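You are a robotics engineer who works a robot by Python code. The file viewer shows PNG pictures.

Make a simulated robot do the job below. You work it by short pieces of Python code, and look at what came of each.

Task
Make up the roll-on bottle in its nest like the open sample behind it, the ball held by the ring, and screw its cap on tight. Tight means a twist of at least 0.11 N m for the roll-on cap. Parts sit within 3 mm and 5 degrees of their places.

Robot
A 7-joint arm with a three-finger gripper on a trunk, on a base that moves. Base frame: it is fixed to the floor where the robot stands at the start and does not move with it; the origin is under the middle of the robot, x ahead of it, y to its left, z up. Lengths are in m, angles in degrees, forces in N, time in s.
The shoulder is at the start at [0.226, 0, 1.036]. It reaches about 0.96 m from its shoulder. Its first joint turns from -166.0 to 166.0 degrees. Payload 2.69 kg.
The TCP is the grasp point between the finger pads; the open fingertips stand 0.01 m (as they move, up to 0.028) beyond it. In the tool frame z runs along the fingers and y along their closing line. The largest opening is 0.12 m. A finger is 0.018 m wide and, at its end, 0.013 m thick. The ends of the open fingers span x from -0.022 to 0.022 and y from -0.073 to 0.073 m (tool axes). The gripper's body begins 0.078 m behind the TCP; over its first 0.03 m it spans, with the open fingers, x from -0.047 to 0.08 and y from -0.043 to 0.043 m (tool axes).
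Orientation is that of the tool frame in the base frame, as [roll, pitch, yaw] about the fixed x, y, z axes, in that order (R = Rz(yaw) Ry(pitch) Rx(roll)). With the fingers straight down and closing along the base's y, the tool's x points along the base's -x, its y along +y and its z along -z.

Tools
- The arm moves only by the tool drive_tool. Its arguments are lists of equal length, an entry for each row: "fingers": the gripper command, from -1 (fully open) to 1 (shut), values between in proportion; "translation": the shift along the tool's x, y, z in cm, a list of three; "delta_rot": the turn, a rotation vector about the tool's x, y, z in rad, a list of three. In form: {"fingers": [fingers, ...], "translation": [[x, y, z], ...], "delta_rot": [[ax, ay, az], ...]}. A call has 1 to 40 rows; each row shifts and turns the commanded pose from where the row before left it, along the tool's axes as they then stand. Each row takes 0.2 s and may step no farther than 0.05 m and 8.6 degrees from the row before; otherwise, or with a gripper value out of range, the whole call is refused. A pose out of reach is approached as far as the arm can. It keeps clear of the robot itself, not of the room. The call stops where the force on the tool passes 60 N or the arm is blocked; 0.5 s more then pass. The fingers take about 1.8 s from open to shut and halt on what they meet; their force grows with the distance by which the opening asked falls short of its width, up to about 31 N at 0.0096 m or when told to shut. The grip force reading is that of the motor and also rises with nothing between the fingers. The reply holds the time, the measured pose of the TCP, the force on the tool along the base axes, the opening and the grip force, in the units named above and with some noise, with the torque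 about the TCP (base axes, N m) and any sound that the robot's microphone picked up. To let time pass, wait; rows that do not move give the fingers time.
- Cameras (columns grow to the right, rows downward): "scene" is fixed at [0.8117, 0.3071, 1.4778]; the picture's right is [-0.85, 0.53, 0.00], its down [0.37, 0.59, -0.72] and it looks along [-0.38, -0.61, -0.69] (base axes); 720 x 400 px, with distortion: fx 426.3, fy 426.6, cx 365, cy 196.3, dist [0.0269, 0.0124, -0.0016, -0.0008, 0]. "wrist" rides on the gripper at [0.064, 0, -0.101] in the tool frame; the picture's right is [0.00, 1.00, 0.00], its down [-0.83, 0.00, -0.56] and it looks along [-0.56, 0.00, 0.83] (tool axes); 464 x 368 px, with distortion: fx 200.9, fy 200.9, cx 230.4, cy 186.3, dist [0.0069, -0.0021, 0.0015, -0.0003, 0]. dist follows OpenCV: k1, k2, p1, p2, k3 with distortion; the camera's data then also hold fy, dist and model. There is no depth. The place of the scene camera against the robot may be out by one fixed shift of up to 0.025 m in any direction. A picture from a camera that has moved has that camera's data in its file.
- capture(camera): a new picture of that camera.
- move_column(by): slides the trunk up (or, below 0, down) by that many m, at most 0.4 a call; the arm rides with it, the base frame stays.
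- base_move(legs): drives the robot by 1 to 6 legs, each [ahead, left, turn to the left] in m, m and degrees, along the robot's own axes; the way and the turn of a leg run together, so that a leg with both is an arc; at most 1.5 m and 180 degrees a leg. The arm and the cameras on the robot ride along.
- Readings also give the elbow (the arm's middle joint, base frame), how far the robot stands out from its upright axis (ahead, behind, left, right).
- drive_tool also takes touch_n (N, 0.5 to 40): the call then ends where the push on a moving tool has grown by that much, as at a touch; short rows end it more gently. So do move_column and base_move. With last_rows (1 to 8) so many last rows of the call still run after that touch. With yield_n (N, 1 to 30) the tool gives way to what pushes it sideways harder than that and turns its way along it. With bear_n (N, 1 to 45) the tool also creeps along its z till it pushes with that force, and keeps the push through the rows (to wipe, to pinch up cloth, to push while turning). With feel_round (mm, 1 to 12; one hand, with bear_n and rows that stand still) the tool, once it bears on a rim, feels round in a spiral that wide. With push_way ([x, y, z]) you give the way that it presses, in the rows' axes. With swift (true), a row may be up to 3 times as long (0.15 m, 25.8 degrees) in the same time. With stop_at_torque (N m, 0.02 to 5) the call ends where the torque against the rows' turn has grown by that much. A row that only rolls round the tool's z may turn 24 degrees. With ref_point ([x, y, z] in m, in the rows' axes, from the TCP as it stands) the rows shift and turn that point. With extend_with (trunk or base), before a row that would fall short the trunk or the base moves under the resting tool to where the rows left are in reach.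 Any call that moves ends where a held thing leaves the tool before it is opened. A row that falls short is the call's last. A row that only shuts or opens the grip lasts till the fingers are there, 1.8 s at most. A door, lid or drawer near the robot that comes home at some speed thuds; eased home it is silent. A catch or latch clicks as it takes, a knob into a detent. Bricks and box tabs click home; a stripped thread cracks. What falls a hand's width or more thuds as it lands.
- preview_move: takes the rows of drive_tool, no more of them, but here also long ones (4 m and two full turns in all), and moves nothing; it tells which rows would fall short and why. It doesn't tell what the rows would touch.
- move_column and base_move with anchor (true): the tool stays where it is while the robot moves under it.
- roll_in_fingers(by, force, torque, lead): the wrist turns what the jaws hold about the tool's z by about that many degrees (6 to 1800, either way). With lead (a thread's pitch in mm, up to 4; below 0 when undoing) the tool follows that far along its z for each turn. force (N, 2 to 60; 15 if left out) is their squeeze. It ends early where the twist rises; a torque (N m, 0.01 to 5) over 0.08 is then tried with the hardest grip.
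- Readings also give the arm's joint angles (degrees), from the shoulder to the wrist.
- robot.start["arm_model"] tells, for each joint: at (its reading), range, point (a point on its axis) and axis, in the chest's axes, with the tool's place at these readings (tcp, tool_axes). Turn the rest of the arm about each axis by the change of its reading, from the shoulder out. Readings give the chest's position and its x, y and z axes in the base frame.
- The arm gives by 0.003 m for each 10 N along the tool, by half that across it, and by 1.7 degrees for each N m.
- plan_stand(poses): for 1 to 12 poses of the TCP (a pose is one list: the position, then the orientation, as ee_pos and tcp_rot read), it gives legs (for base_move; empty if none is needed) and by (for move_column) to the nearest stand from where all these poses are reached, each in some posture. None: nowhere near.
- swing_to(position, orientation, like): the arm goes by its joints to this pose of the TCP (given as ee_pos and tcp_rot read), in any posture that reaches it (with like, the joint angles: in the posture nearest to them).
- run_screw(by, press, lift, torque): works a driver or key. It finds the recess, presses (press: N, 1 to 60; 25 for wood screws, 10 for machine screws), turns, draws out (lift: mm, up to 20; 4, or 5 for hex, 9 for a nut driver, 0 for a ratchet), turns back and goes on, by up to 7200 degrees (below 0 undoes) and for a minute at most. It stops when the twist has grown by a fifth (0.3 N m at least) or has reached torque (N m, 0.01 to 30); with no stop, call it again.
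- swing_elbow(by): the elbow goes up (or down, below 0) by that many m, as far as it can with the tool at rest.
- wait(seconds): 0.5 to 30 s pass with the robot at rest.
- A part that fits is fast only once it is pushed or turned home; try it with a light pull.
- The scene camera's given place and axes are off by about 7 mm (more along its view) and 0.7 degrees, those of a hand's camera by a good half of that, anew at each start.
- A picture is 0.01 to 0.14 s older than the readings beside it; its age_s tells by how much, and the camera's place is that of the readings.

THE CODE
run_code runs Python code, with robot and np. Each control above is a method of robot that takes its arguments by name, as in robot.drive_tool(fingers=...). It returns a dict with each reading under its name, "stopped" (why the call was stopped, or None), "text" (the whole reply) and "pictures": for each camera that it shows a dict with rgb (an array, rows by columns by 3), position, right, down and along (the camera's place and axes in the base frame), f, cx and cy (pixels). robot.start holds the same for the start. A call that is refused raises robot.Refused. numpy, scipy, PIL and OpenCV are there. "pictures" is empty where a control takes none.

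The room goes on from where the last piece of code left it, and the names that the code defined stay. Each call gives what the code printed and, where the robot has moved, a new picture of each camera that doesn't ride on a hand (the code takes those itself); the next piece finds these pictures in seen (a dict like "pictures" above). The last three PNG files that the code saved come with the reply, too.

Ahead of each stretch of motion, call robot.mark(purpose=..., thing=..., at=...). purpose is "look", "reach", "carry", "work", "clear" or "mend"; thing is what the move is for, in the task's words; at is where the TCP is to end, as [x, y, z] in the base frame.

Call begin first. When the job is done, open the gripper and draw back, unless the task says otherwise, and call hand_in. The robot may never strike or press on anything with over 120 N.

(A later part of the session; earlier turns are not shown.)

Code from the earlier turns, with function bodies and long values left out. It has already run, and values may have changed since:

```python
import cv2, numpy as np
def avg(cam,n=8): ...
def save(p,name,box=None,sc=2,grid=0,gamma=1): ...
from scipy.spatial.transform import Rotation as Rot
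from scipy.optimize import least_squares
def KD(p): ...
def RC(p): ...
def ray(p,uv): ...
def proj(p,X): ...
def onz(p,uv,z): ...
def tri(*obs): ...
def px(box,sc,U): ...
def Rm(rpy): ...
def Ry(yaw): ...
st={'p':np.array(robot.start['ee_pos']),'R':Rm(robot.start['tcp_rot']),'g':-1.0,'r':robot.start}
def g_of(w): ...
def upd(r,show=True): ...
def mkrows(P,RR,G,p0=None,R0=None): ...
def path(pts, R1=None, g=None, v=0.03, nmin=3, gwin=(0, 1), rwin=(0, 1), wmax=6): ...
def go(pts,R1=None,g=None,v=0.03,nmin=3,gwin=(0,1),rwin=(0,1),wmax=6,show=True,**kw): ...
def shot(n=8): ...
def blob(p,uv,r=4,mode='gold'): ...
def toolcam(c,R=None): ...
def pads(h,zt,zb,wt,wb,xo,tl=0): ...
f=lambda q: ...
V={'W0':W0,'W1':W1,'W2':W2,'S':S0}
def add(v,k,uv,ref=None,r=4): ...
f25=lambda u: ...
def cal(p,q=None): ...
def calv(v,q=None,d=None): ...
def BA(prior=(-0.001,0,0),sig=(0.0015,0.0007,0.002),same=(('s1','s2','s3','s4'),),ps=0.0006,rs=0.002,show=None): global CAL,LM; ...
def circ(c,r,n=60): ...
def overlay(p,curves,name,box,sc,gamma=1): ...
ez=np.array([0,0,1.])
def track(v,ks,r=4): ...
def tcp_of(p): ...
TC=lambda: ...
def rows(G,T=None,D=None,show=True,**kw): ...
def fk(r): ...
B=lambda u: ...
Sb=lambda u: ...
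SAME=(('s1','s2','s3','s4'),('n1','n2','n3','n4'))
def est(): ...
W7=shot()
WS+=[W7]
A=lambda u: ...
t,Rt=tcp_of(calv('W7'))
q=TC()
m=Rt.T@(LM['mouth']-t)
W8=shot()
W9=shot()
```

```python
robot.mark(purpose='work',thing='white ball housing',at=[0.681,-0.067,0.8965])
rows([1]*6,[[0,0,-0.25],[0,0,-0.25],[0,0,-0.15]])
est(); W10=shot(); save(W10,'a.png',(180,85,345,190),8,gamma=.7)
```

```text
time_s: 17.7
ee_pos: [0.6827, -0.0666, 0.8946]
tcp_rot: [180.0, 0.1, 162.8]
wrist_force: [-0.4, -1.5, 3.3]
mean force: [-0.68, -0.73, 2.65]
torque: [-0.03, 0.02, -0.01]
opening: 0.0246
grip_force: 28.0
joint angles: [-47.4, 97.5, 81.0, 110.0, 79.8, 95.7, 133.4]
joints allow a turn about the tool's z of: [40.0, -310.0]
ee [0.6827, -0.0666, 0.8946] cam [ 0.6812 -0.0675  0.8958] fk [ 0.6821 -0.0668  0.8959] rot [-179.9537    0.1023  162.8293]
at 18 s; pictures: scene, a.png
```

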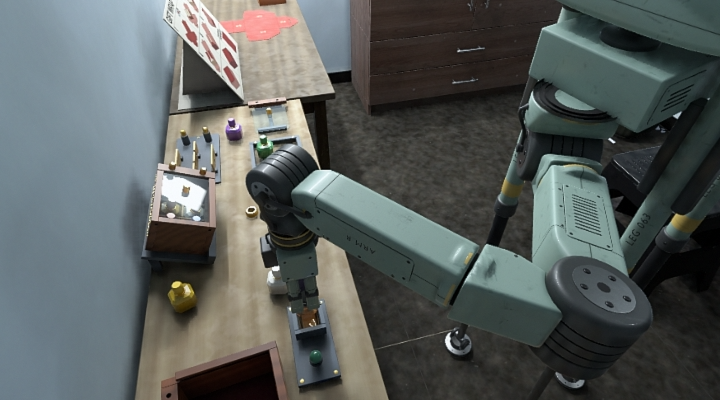

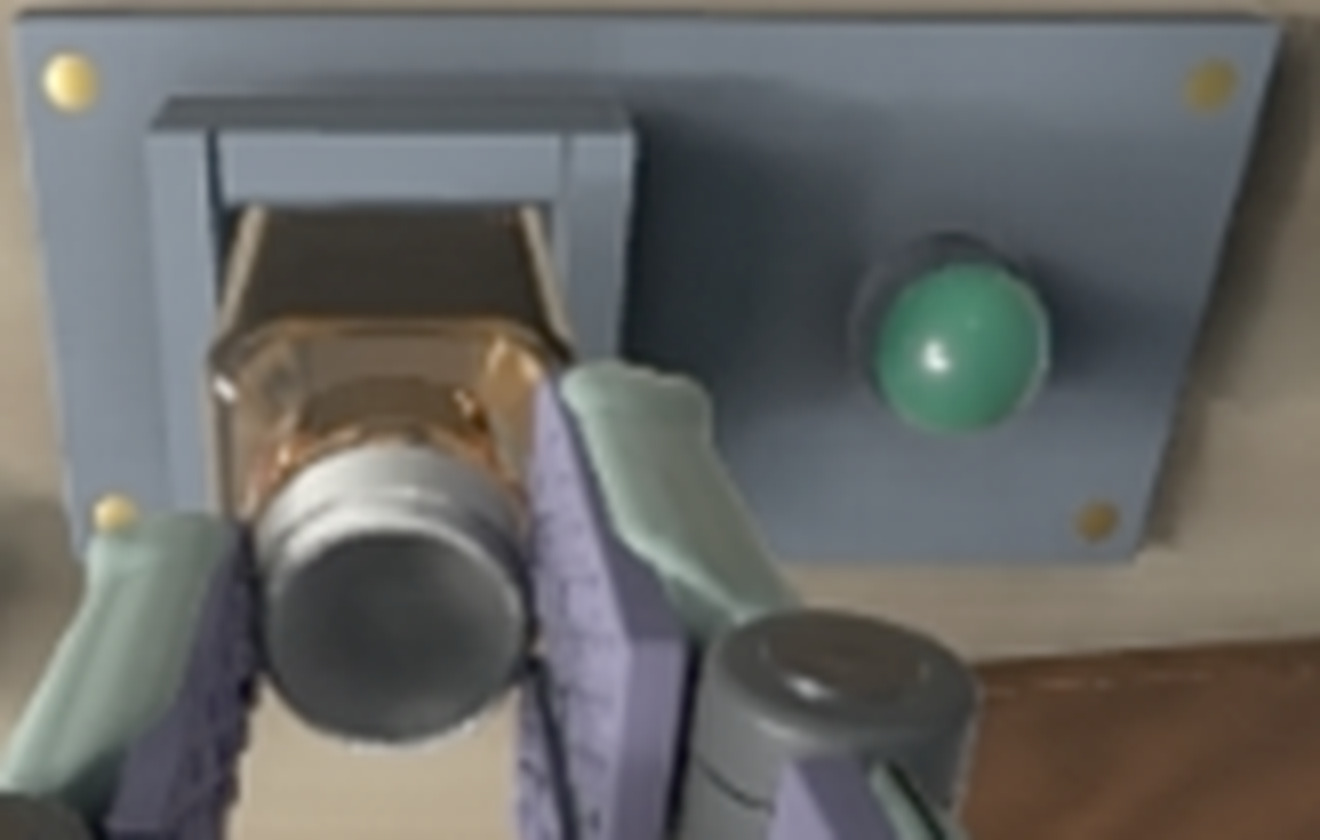

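```python
robot.mark(purpose='work',thing='white ball housing',at=[0.681,-0.067,0.898])
rows([1]*5,[[0,0,-0.2],[0,0,-0.2]])
est(); W10=shot(); save(W10,'a.png',(180,85,345,190),8,gamma=.7)
```

```text
time_s: 18.8
ee_pos: [0.6831, -0.068, 0.8979]
tcp_rot: [179.9, 0.1, 162.9]
wrist_force: [-0.2, 0.3, -1.1]
mean force: [-0.18, -0.14, -0.83]
torque: [0.03, -0.01, -0.01]
opening: 0.0246
grip_force: 27.9
joint angles: [-47.3, 97.8, 80.8, 109.9, 79.6, 96.0, 133.3]
joints allow a turn about the tool's z of: [40.0, -310.0]
ee [0.6831, -0.068, 0.8979] cam [ 0.6808 -0.0671  0.8978] fk [ 0.6823 -0.0666  0.8987] rot [179.8795   0.0768 162.88  ]
at 19 s; pictures: scene, a.png
```

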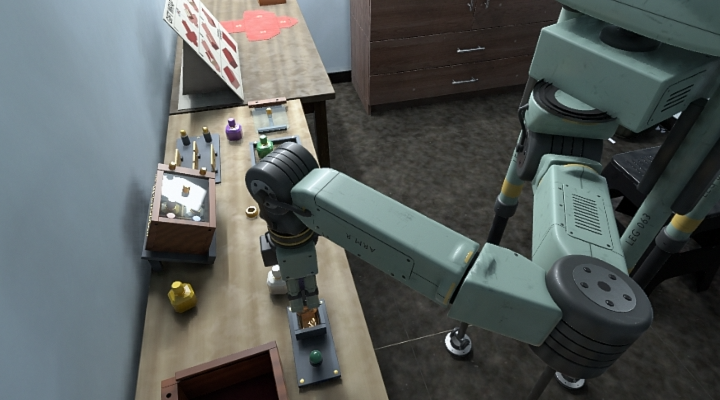

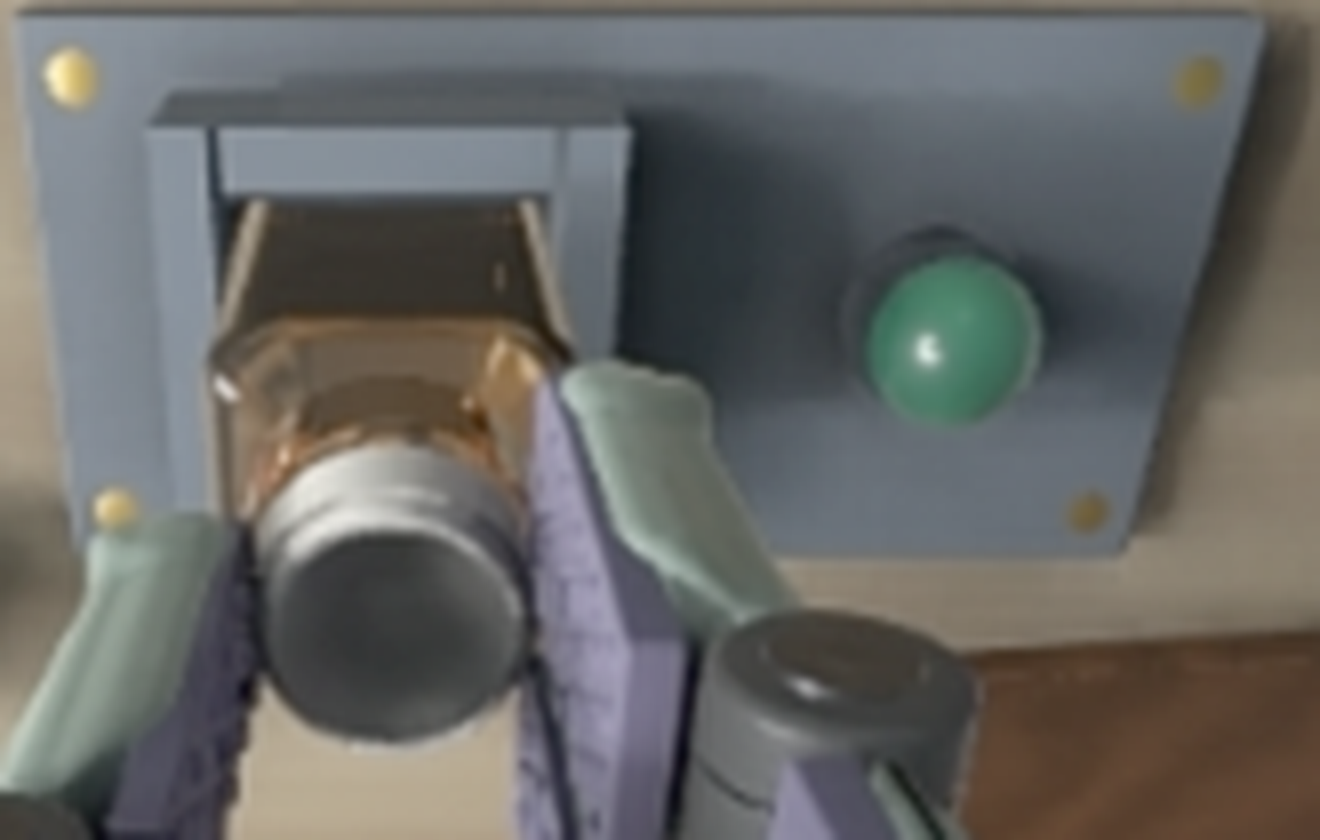

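```python
robot.mark(purpose='clear',thing='white ball housing',at=[0.681,-0.067,0.895])
rows([1,1,g_of(0.036)],[[0,0,0.2],[0,0,0.13]])
est()
p=st['p'].copy(); b=LM['ball']; tgt=[b[0],b[1],0.855]
pts=[[p[0],p[1],0.93],[p[0],p[1],0.945],[b[0],b[1],0.955],[b[0],b[1],0.93],tgt]
robot.mark(purpose='reach',thing='ball',at=tgt)
go(pts,Ry(163),v=0.025)
W11=shot(); V['W11']=W11; WS+=[W11]; est(); save(W11,'w.png',None,2.5)
HT=LM['mouth']+0.012*ez
overlay(cal(W11),[circ(HT,0.0108),np.array([LM[k] for k in('n1','n2','n3','n4','ball')])],'a.png',(50,85,290,245),5.5,.7)
```

```text
time_s: 19.7
ee_pos: [0.6817, -0.0662, 0.8958]
tcp_rot: [179.9, 0.2, 162.9]
wrist_force: [0.6, 0.3, -0.5]
torque: [-0.04, 0.01, -0.01]
opening: 0.0365
grip_force: 0.0
joint angles: [-47.3, 97.6, 81.1, 110.0, 79.9, 95.7, 133.3]
joints allow a turn about the tool's z of: [40.0, -310.0]
ee [0.6817, -0.0662, 0.8958] cam [ 0.6815 -0.0683  0.8949] fk [ 0.6825 -0.067   0.8957] rot [179.9184   0.1302 162.8969]
time_s: 22.1
ee_pos: [0.6989, -0.0008, 0.8542]
tcp_rot: [179.9, 0.1, 162.9]
wrist_force: [0.0, 0.4, 0.1]
torque: [-0.01, -0.02, -0.01]
opening: 0.0365
grip_force: 0.0
joint angles: [-54.5, 93.6, 84.6, 108.9, 84.9, 94.0, 142.4]
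joints allow a turn about the tool's z of: [30.0, -320.0]
ee [0.6989, -0.0008, 0.8542] cam [ 0.6988 -0.0015  0.8554] fk [ 0.699  -0.0004  0.8546] rot [179.9365   0.0585 162.865 ]
at 22 s; pictures: scene, w.png, a.png
```

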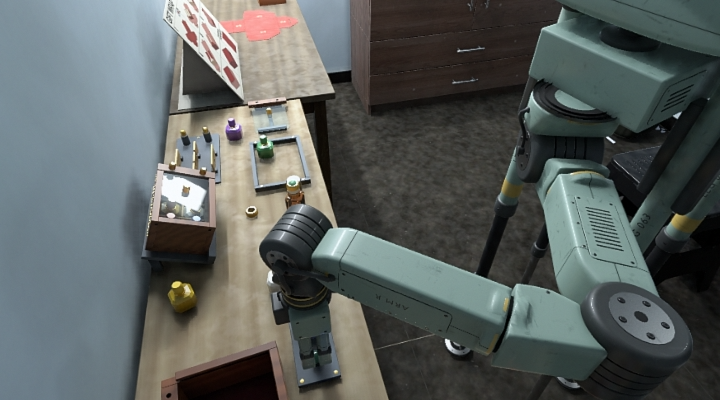

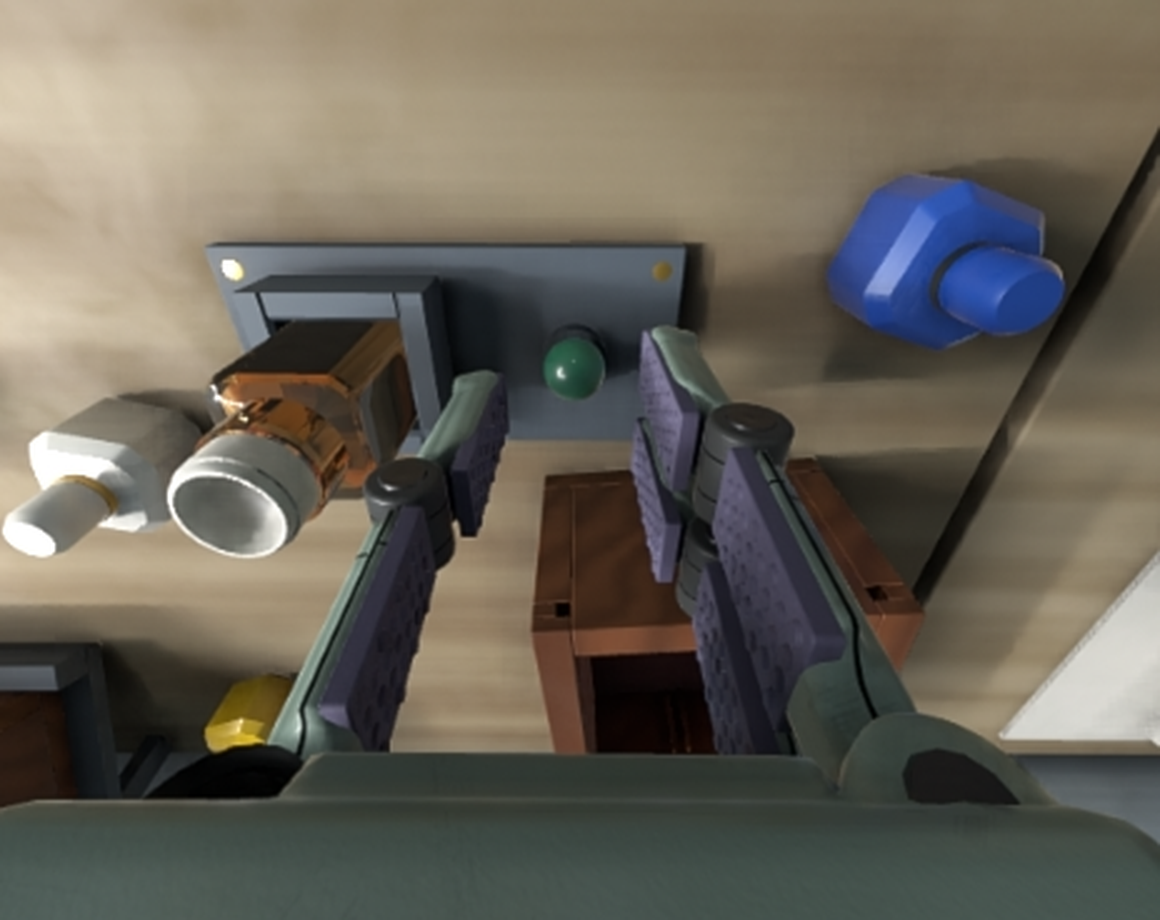

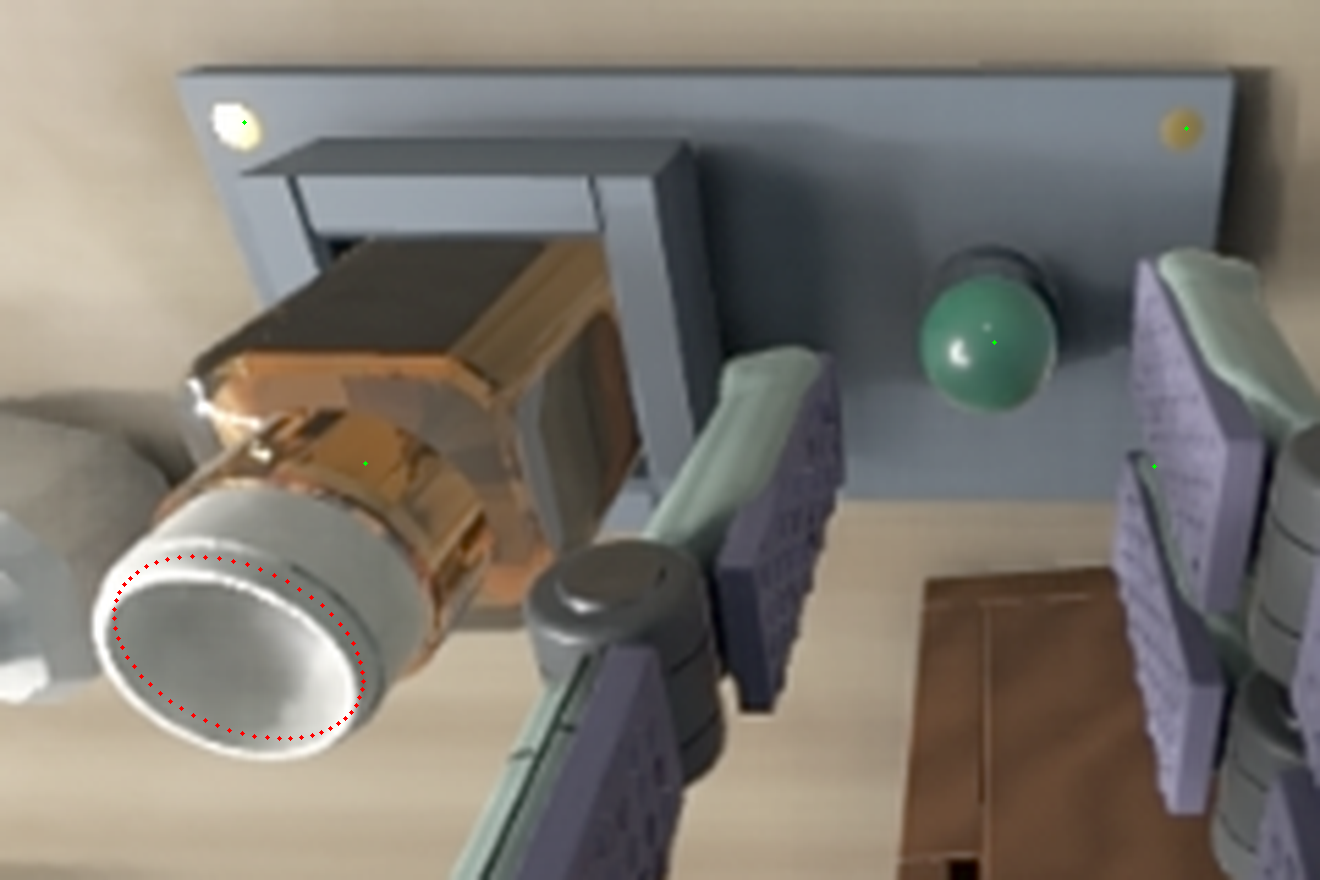

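```python
A=lambda u:px((50,85),5.5,u)
for k,u in {'n1':(237,126),'n4':(1182,130),'ball':(988,344)}.items(): add('W11',k,A(u))
add('W11','white',f25((30,535))); add('W11','blue',f25((1028,306))); add('W11','box',f25((531,631))); add('W11','box2',f25((924,612)))
BA(prior=(0,0,0),sig=(0.001,0.0007,0.0015),same=SAME,show=('mouth','ball','n1','box2'))
t,Rt=tcp_of(calv('W11')); print(t,Rot.from_matrix(Rt).as_euler('xyz',degrees=True),Rt.T@(LM['ball']-t))
def fitc(p,uvs,z=None,r=None,z0=0.87):
    def f(x):
        zz=z if z is not None else x[2]; rr=r if r is not None else x[2]
        return np.array([np.linalg.norm(onz(p,u,zz)[:2]-x[:2])-rr for u in uvs])*1000
    c=np.mean([onz(p,u,z if z is not None else z0) for u in uvs],0)
    s=least_squares(f,[c[0],c[1],0.01 if z is not None else z0],x_scale=0.001); return s.x,s.fun.round(2)
rim=[A(u) for u in [(102,630),(130,587),(190,579),(260,595),(325,640),(355,695),(335,735),(270,751),(200,737),(135,692)]]
print(fitc(calv('W11'),rim,z=0.8755),fitc(calv('W11'),rim,r=0.0108))
```

```text
cal [-0.0019  0.0025 -0.0069 -0.     -0.      0.      0.0042  0.0009 -0.0071 -0.0058  0.0137  0.0019] 
sd [0.0025 0.0016 0.0014 0.001  0.0007 0.0015 0.0032 0.0036 0.0038 0.0031 0.0017 0.0035]
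W0 [ 0.0011 -0.0021 -0.0002  0.0001 -0.      0.0003]
W1 [-0.0003  0.0013  0.0002 -0.0004  0.0005 -0.0001]
W2 [-0.0015  0.001  -0.0013  0.0005 -0.0006 -0.    ]
S [-0.      0.0002  0.0001 -0.      0.      0.    ]
W3 [ 0.002  -0.0006  0.0006 -0.0002  0.0005  0.0002]
W5 [-0.0005 -0.      0.0013  0.0002 -0.0005 -0.0002]
W6 [ 0.0001 -0.0002 -0.0014 -0.0002 -0.0009  0.0004]
W7 [ 0.0015  0.0002  0.0002 -0.0001  0.0005  0.0001]
W11 [-0.002   0.0004  0.0012  0.0002  0.0004 -0.001 ]
ball [ 0.6995 -0.0009  0.8023] [0.0012 0.0009 0.0018]
box2 [0.7756 0.0812 0.8589] [0.0016 0.0012 0.0019]
mouth [ 0.6797 -0.068   0.8641] [0.0011 0.0009 0.0017]
n1 [ 0.6421 -0.0965  0.7893] [0.0012 0.0009 0.0017]
rms 0.20879706180903232 [(('W2', 's3'), array([-0.7, -0.3])), (('W6', 'blue'), array([ 1.4, -0. ])), (('W11', 'blue'), array([-0.7, -0.1]))]
[ 0.699  -0.0012  0.8545] [-179.8799    0.098   162.9114] [-0.0003  0.0005  0.0522]
(array([ 0.6812, -0.0687,  0.0106]), array([ 0.35,  0.23, -0.29, -0.23, -0.1 ,  0.37,  0.16, -0.27, -0.08, -0.15])) (array([ 0.6819, -0.0702,  0.8742]), array([ 0.35,  0.23, -0.3 , -0.24, -0.1 ,  0.37,  0.15, -0.28, -0.09, -0.16]))
at 22 s; pictures: none, as the robot has not moved
```

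```python
st['p']=t.copy()
tgt=LM['ball']+0.0235*ez
robot.mark(purpose='reach',thing='ball',at=tgt.tolist())
go([tgt],None,g_of(0.030),v=0.015)
W12=shot(); est(); q=TC(); q['rgb']=W12['rgb']
def sph(p,c,r,n=50):
    d=np.array(c)-p['position']; L=np.linalg.norm(d); d/=L; a=np.cross(d,[0,1,0.1]); a/=np.linalg.norm(a); b=np.cross(d,a); tt=np.linspace(0,2*np.pi,n)[:,None]
    return np.array(c)-d*r*r/L+r*np.sqrt(1-r*r/L/L)*(a*np.cos(tt)+b*np.sin(tt))
overlay(q,[pads(0.015,0.028,-0.021,0.0077,0.009,0.013,0.001),sph(q,[0,0,0.0235],0.010)],'c.png',(175,115,290,215),10,.7); save(W12,'w.png',None,2)
```

```text
time_s: 23.1
ee_pos: [0.7001, 0.0012, 0.8249]
tcp_rot: [179.9, 0.1, 162.9]
wrist_force: [0.4, 0.6, -0.1]
torque: [-0.01, -0.01, -0.01]
opening: 0.0309
grip_force: 0.0
joint angles: [-54.7, 91.7, 87.5, 109.2, 87.7, 91.9, 142.5]
joints allow a turn about the tool's z of: [30.0, -320.0]
ee [0.7001, 0.0012, 0.8249] cam [0.699  0.0001 0.8257] fk [0.7001 0.0013 0.8258] rot [179.8906   0.0702 162.899 ]
at 23 s; pictures: scene, c.png, w.png
```

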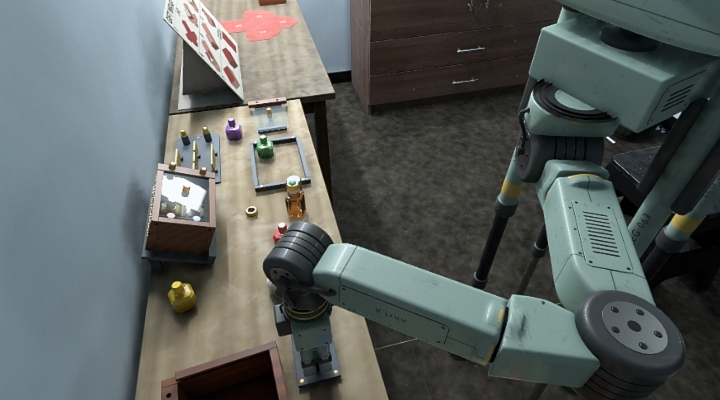

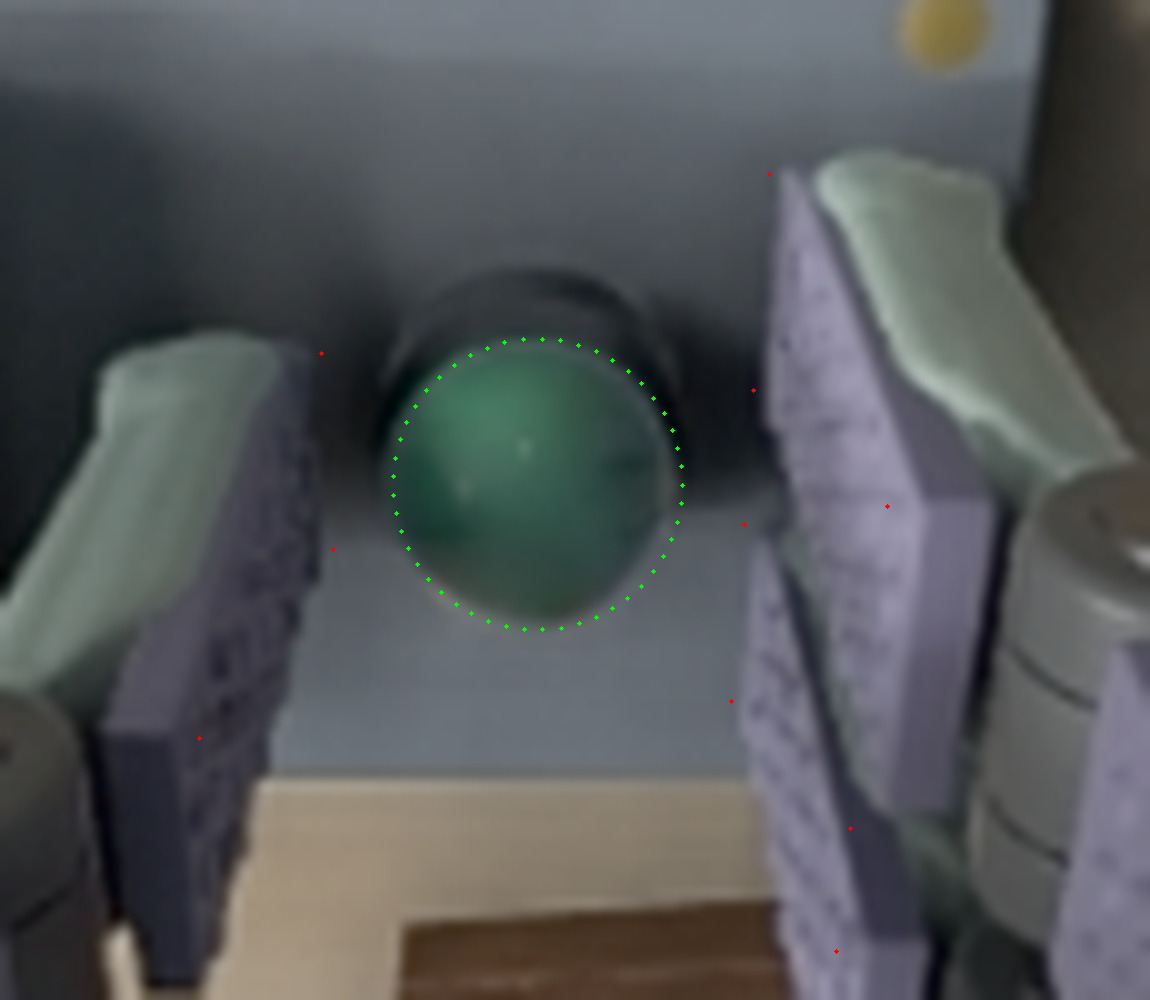

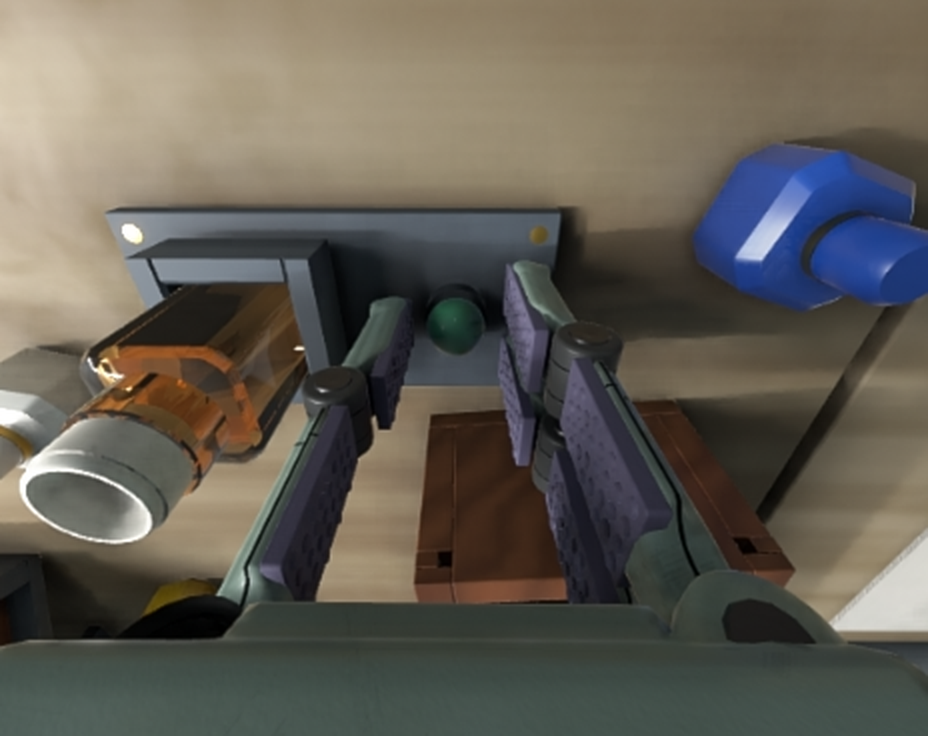

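```python
robot.mark(purpose='reach',thing='ball',at=tgt.tolist())
rows([g_of(0.023),g_of(0.015),g_of(0.015)],[[0,-0.04,0.03]])
W13=shot(); est(); q=TC(); q['rgb']=W13['rgb']
overlay(q,[sph(q,[0,0,0.0235],0.010)],'c.png',(175,115,290,215),10,.7)
```

```text
time_s: 24.3
ee_pos: [0.6998, -0.0004, 0.8259]
tcp_rot: [179.9, 0.2, 162.9]
wrist_force: [-0.3, -1.9, 0.6]
mean force: [-0.36, -0.62, 0.53]
torque: [-0.03, -0.01, -0.01]
opening: 0.0192
grip_force: 9.4
joint angles: [-54.6, 91.7, 87.4, 109.1, 87.7, 91.9, 142.5]
joints allow a turn about the tool's z of: [30.0, -320.0]
ee [0.6998, -0.0004, 0.8259] cam [ 0.7004 -0.001   0.8259] fk [0.7009 0.0005 0.8265] rot [179.9197   0.1339 162.882 ]
at 24 s; pictures: scene, c.png
```

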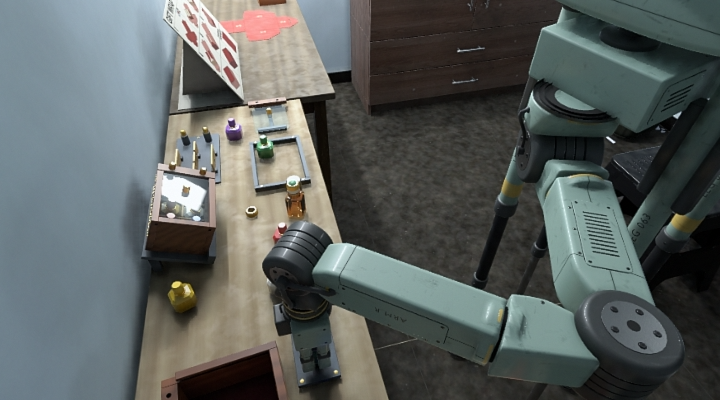

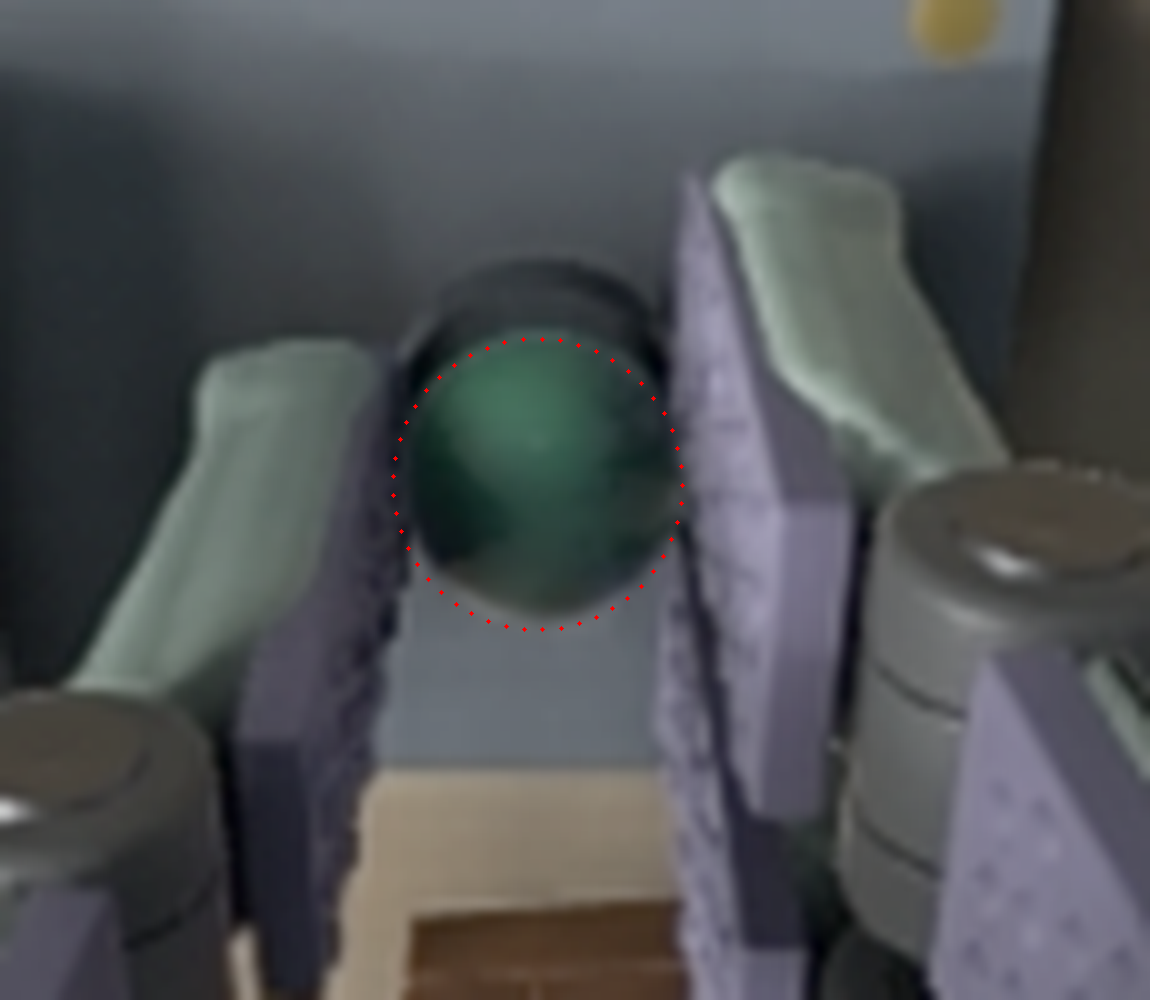

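```python
p=st['p'].copy(); tgt=[0.6815,-0.0675,0.917]
pts=[[p[0],p[1],0.90],[p[0],p[1],0.95],[p[0],p[1],0.965],[tgt[0],tgt[1],0.96],tgt]
robot.mark(purpose='carry',thing='ball',at=tgt)
go(pts,Ry(163),v=0.025)
W14=shot(); V['W14']=W14; est(); save(W14,'w.png',None,2)
overlay(cal(W14),[circ([0.681,-0.0675,0.8755],0.0108),np.array([LM[k] for k in('n1','n2','n3','n4')])],'a.png',(180,85,345,190),8,.7)
```

```text
time_s: 27.0
ee_pos: [0.6829, -0.0678, 0.9178]
tcp_rot: [179.8, -0.5, 163.3]
wrist_force: [0.3, -0.6, 0.0]
torque: [-0.01, -0.03, 0.01]
opening: 0.0192
grip_force: 9.4
joint angles: [-47.4, 102.6, 81.5, 108.8, 75.2, 94.3, 133.8]
joints allow a turn about the tool's z of: [40.0, -310.0]
ee [0.6829, -0.0678, 0.9178] cam [ 0.6804 -0.0689  0.9172] fk [ 0.6822 -0.0665  0.9169] rot [179.7867  -0.3851 163.3206]
at 27 s; pictures: scene, w.png, a.png
```

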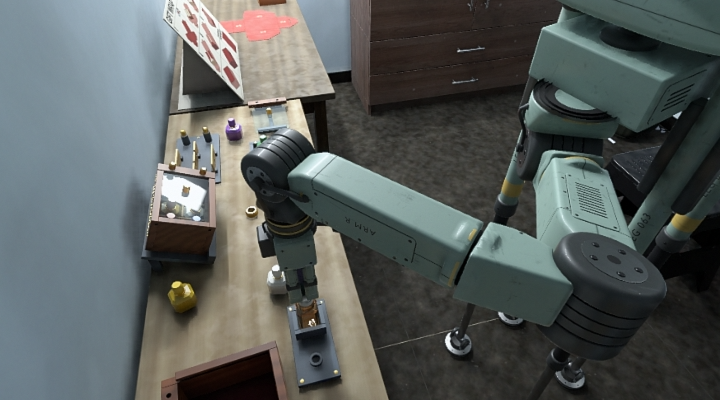

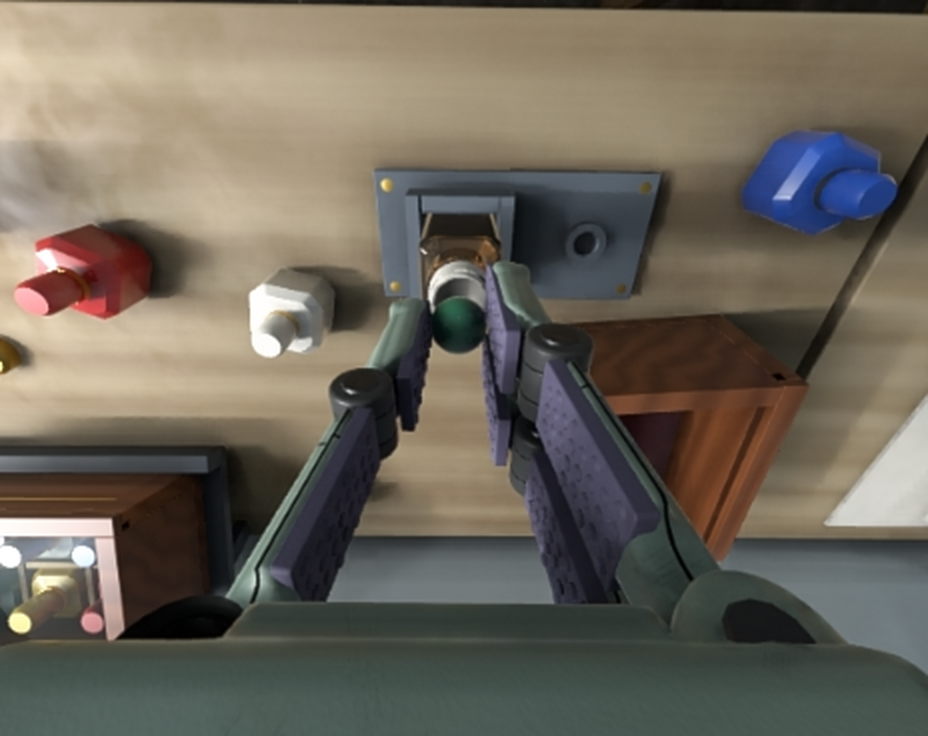

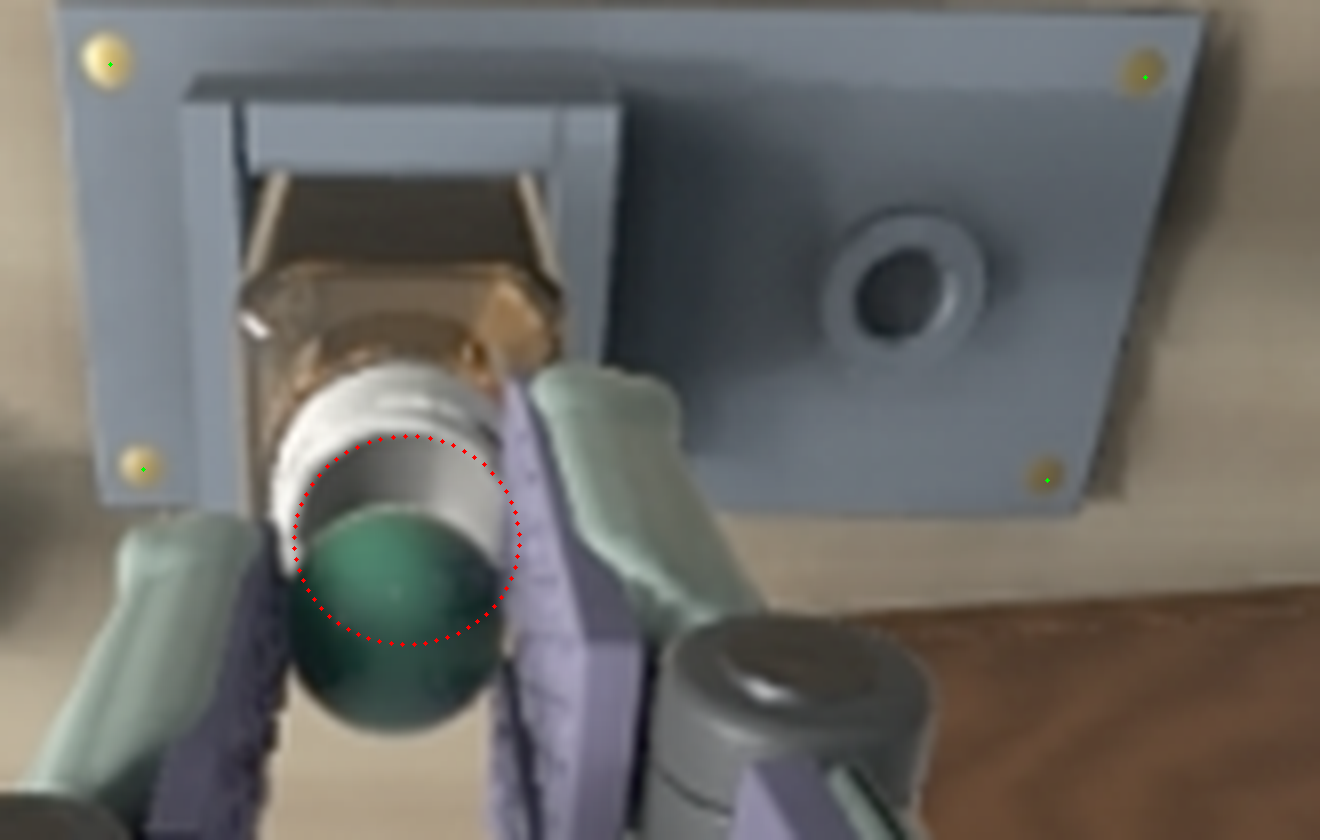

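```python
def loc(p,obs):
    c=cal(p); ks=list(obs)
    def mk(d):
        q=dict(c); R=Rot.from_rotvec(d[:3]).as_matrix()@RC(c); q['position']=c['position']+d[3:]; q['right'],q['down'],q['along']=R.T; return q
    f=lambda d:np.r_[((proj(mk(d),np.array([LM[k] for k in ks]))-np.array([obs[k] for k in ks]))/0.3).ravel(),d[:3]/0.002,d[3:]/0.0008]
    s=least_squares(f,np.zeros(6),x_scale=0.001,loss='soft_l1'); print('loc',s.x,(s.fun[:-6]*.3).round(1)); return mk(s.x)
A=lambda u:px((180,85),8,u); f2=lambda u:px((0,0),2,u)
c=loc(W14,{'n1':A((107,61)),'n2':A((141,467)),'n3':A((1047,475)),'n4':A((1142,72)),'white':f2((265,345)),'red':f2((31,301))})
t,Rt=tcp_of(c)
h,e=fitc(c,[A(u) for u in [(289,540),(300,485),(340,443),(400,427),(455,440),(488,465)]],z=0.876); print(h,e)
print(t,Rt.T@(np.r_[h[:2],0.876]-t))
d=Rt.T@(np.r_[h[:2],0.876]-t)-np.array([0.0007,0.0002,0.029]); print(d)
assert np.abs(d[:2]).max()<0.003
robot.mark(purpose='carry',thing='ball',at=(t+Rt@d).tolist())
g=st['g']; rows([g]*5,[[d[0]*50,d[1]*50,d[2]*25]]*2+[[0,0,d[2]*25],[0,0,d[2]*15],[0,0,d[2]*10]],touch_n=2.5)
est(); W15=shot(); save(W15,'a.png',(180,85,345,190),8,gamma=.7)
```

```text
loc [-0.     -0.0004 -0.0013  0.0005  0.0004  0.0001] [ 0.  -0.  -0.  -0.  -0.2  0.2  0.1  0.1  0.6 -0.2 -0.1  0.1]
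[ 0.6803 -0.0674  0.0107] [-0.01  0.    0.03 -0.02 -0.02  0.02]
[ 0.6809 -0.0686  0.9173] [0.0008 0.0008 0.0413]
[0.0001 0.0006 0.0123]
time_s: 28.4
ee_pos: [0.6811, -0.0685, 0.904]
tcp_rot: [179.8, -0.5, 163.3]
wrist_force: [-0.3, 1.0, -0.4]
torque: [0.02, 0.01, 0.01]
opening: 0.0192
grip_force: 10.3
joint angles: [-47.4, 101.6, 82.7, 109.4, 76.5, 93.3, 133.5]
joints allow a turn about the tool's z of: [40.0, -310.0]
ee [0.6811, -0.0685, 0.904] cam [ 0.6807 -0.069   0.904 ] fk [ 0.6826 -0.067   0.9037] rot [179.8149  -0.3775 163.3448]
at 28 s; pictures: scene, a.png
```

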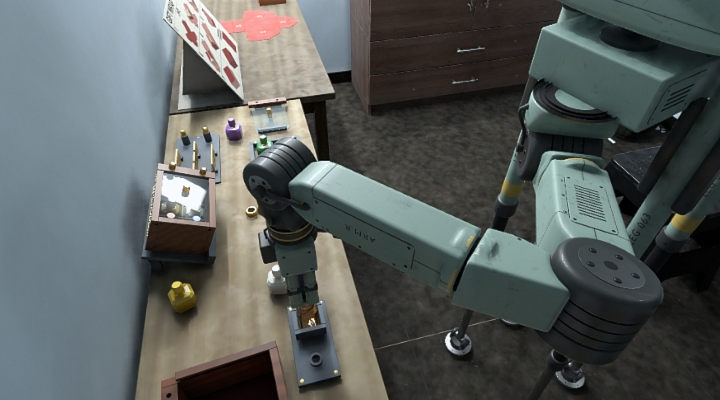

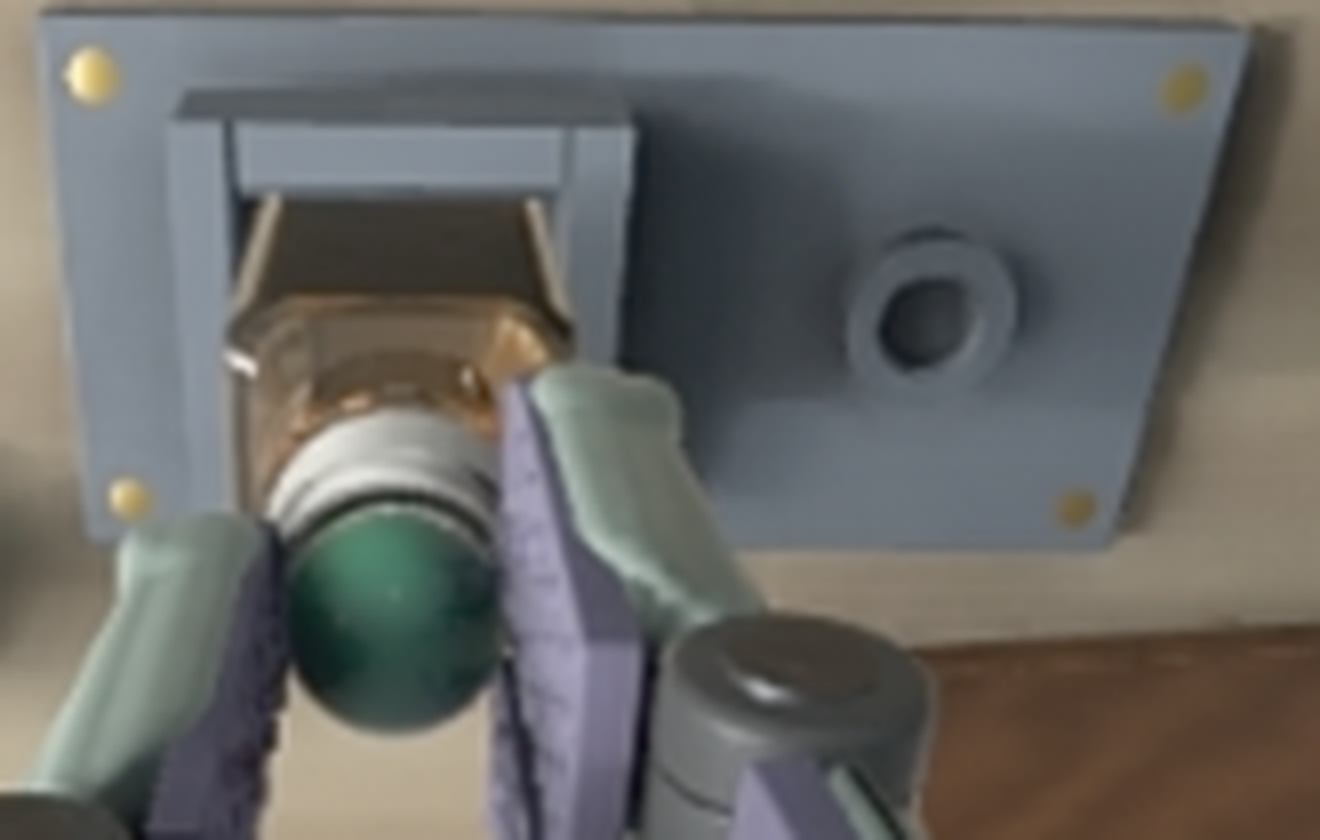

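```python
robot.mark(purpose='clear',thing='ball',at=st['p'].tolist())
rows([g_of(0.026),g_of(0.034)],[[0,0,0],[0,0,-0.2]])
est(); W16=shot(); save(W16,'a.png',(180,85,345,190),8,gamma=.7)
c5=calv('W5'); SC=calv('S'); c6=calv('W6')
print('case top corner',tri((c5,f25((172,573))),(SC,px((130,80),5,(425,458)))))
print('case top corner2',tri((c6,f25((198,585))),(SC,px((130,80),5,(429,738)))))
print('stand',tri((c5,f25((224,520))),(calv('W0'),f2((402,475)))))
print(LM['ring'],LM['sring'],LM['cap'],LM['s3'])
```

```text
time_s: 29.5
ee_pos: [0.6821, -0.0679, 0.9053]
tcp_rot: [179.8, -0.5, 163.3]
wrist_force: [-0.2, 0.3, -0.8]
torque: [-0.01, 0.0, 0.0]
opening: 0.0335
grip_force: 0.2
joint angles: [-47.4, 101.8, 82.5, 109.3, 76.3, 93.4, 133.6]
joints allow a turn about the tool's z of: [40.0, -310.0]
ee [0.6821, -0.0679, 0.9053] cam [ 0.6816 -0.0692  0.907 ] fk [ 0.6828 -0.067   0.9059] rot [179.8265  -0.3602 163.3442]
case top corner (array([ 0.7077, -0.4603,  0.8707]), [np.float64(0.9), np.float64(0.9)])
case top corner2 (array([ 0.7569, -0.3001,  0.8693]), [np.float64(0.3), np.float64(0.3)])
stand (array([ 0.7195, -0.4797,  0.8039]), [np.float64(0.3), np.float64(0.3)])
[ 0.666  -0.3906  0.7912] [ 0.5805 -0.3336  0.8766] [ 0.552 -0.405  0.819] [ 0.6175 -0.4504  0.7955]
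at 30 s; pictures: scene, a.png
```

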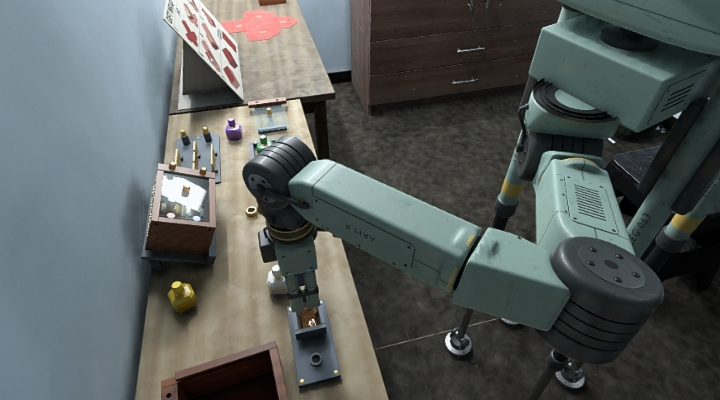

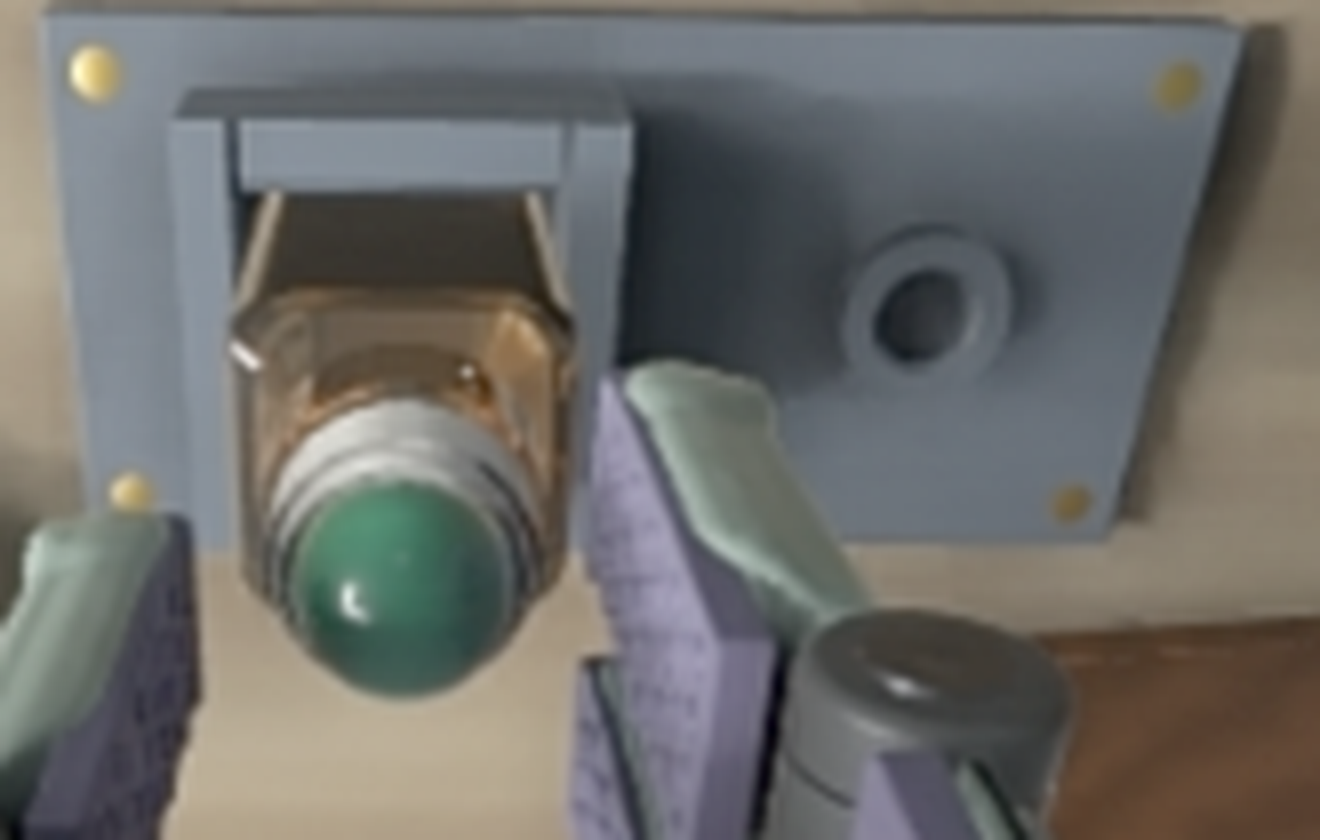

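```python
p=st['p'].copy(); b=LM['ring']; tgt=[b[0],b[1],0.845]
pts=[[p[0],p[1],0.96],[p[0],p[1]-0.01,0.97],[b[0],b[1]+0.02,0.97],[b[0],b[1],0.93],tgt]
print(robot.preview_move(**path(pts,Ry(163),g_of(0.042),v=0.04))['text'])
robot.mark(purpose='reach',thing='ring',at=tgt)
go(pts,Ry(163),g_of(0.042),v=0.04)
W17=shot(); V['W17']=W17; WS+=[W17]; est(); save(W17,'w.png',None,2.5)
overlay(cal(W17),[circ(b,0.0078),circ(b-0.0105*ez,0.0135)],'a.png',(195,110,265,180),14,.8)
```

```text
every row is in reach
time_s: 33.1
ee_pos: [0.6656, -0.3911, 0.8467]
tcp_rot: [-180.0, 0.1, 163.0]
wrist_force: [0.0, 0.5, -0.3]
torque: [0.0, -0.02, -0.01]
opening: 0.0425
grip_force: 0.0
joint angles: [0.4, 99.3, 94.0, 82.5, 80.4, 87.2, 114.6]
joints allow a turn about the tool's z of: [50.0, -300.0]
ee [0.6656, -0.3911, 0.8467] cam [ 0.6632 -0.3907  0.846 ] fk [ 0.6652 -0.3888  0.8453] rot [179.984    0.1975 162.9936]
at 33 s; pictures: scene, w.png, a.png
```

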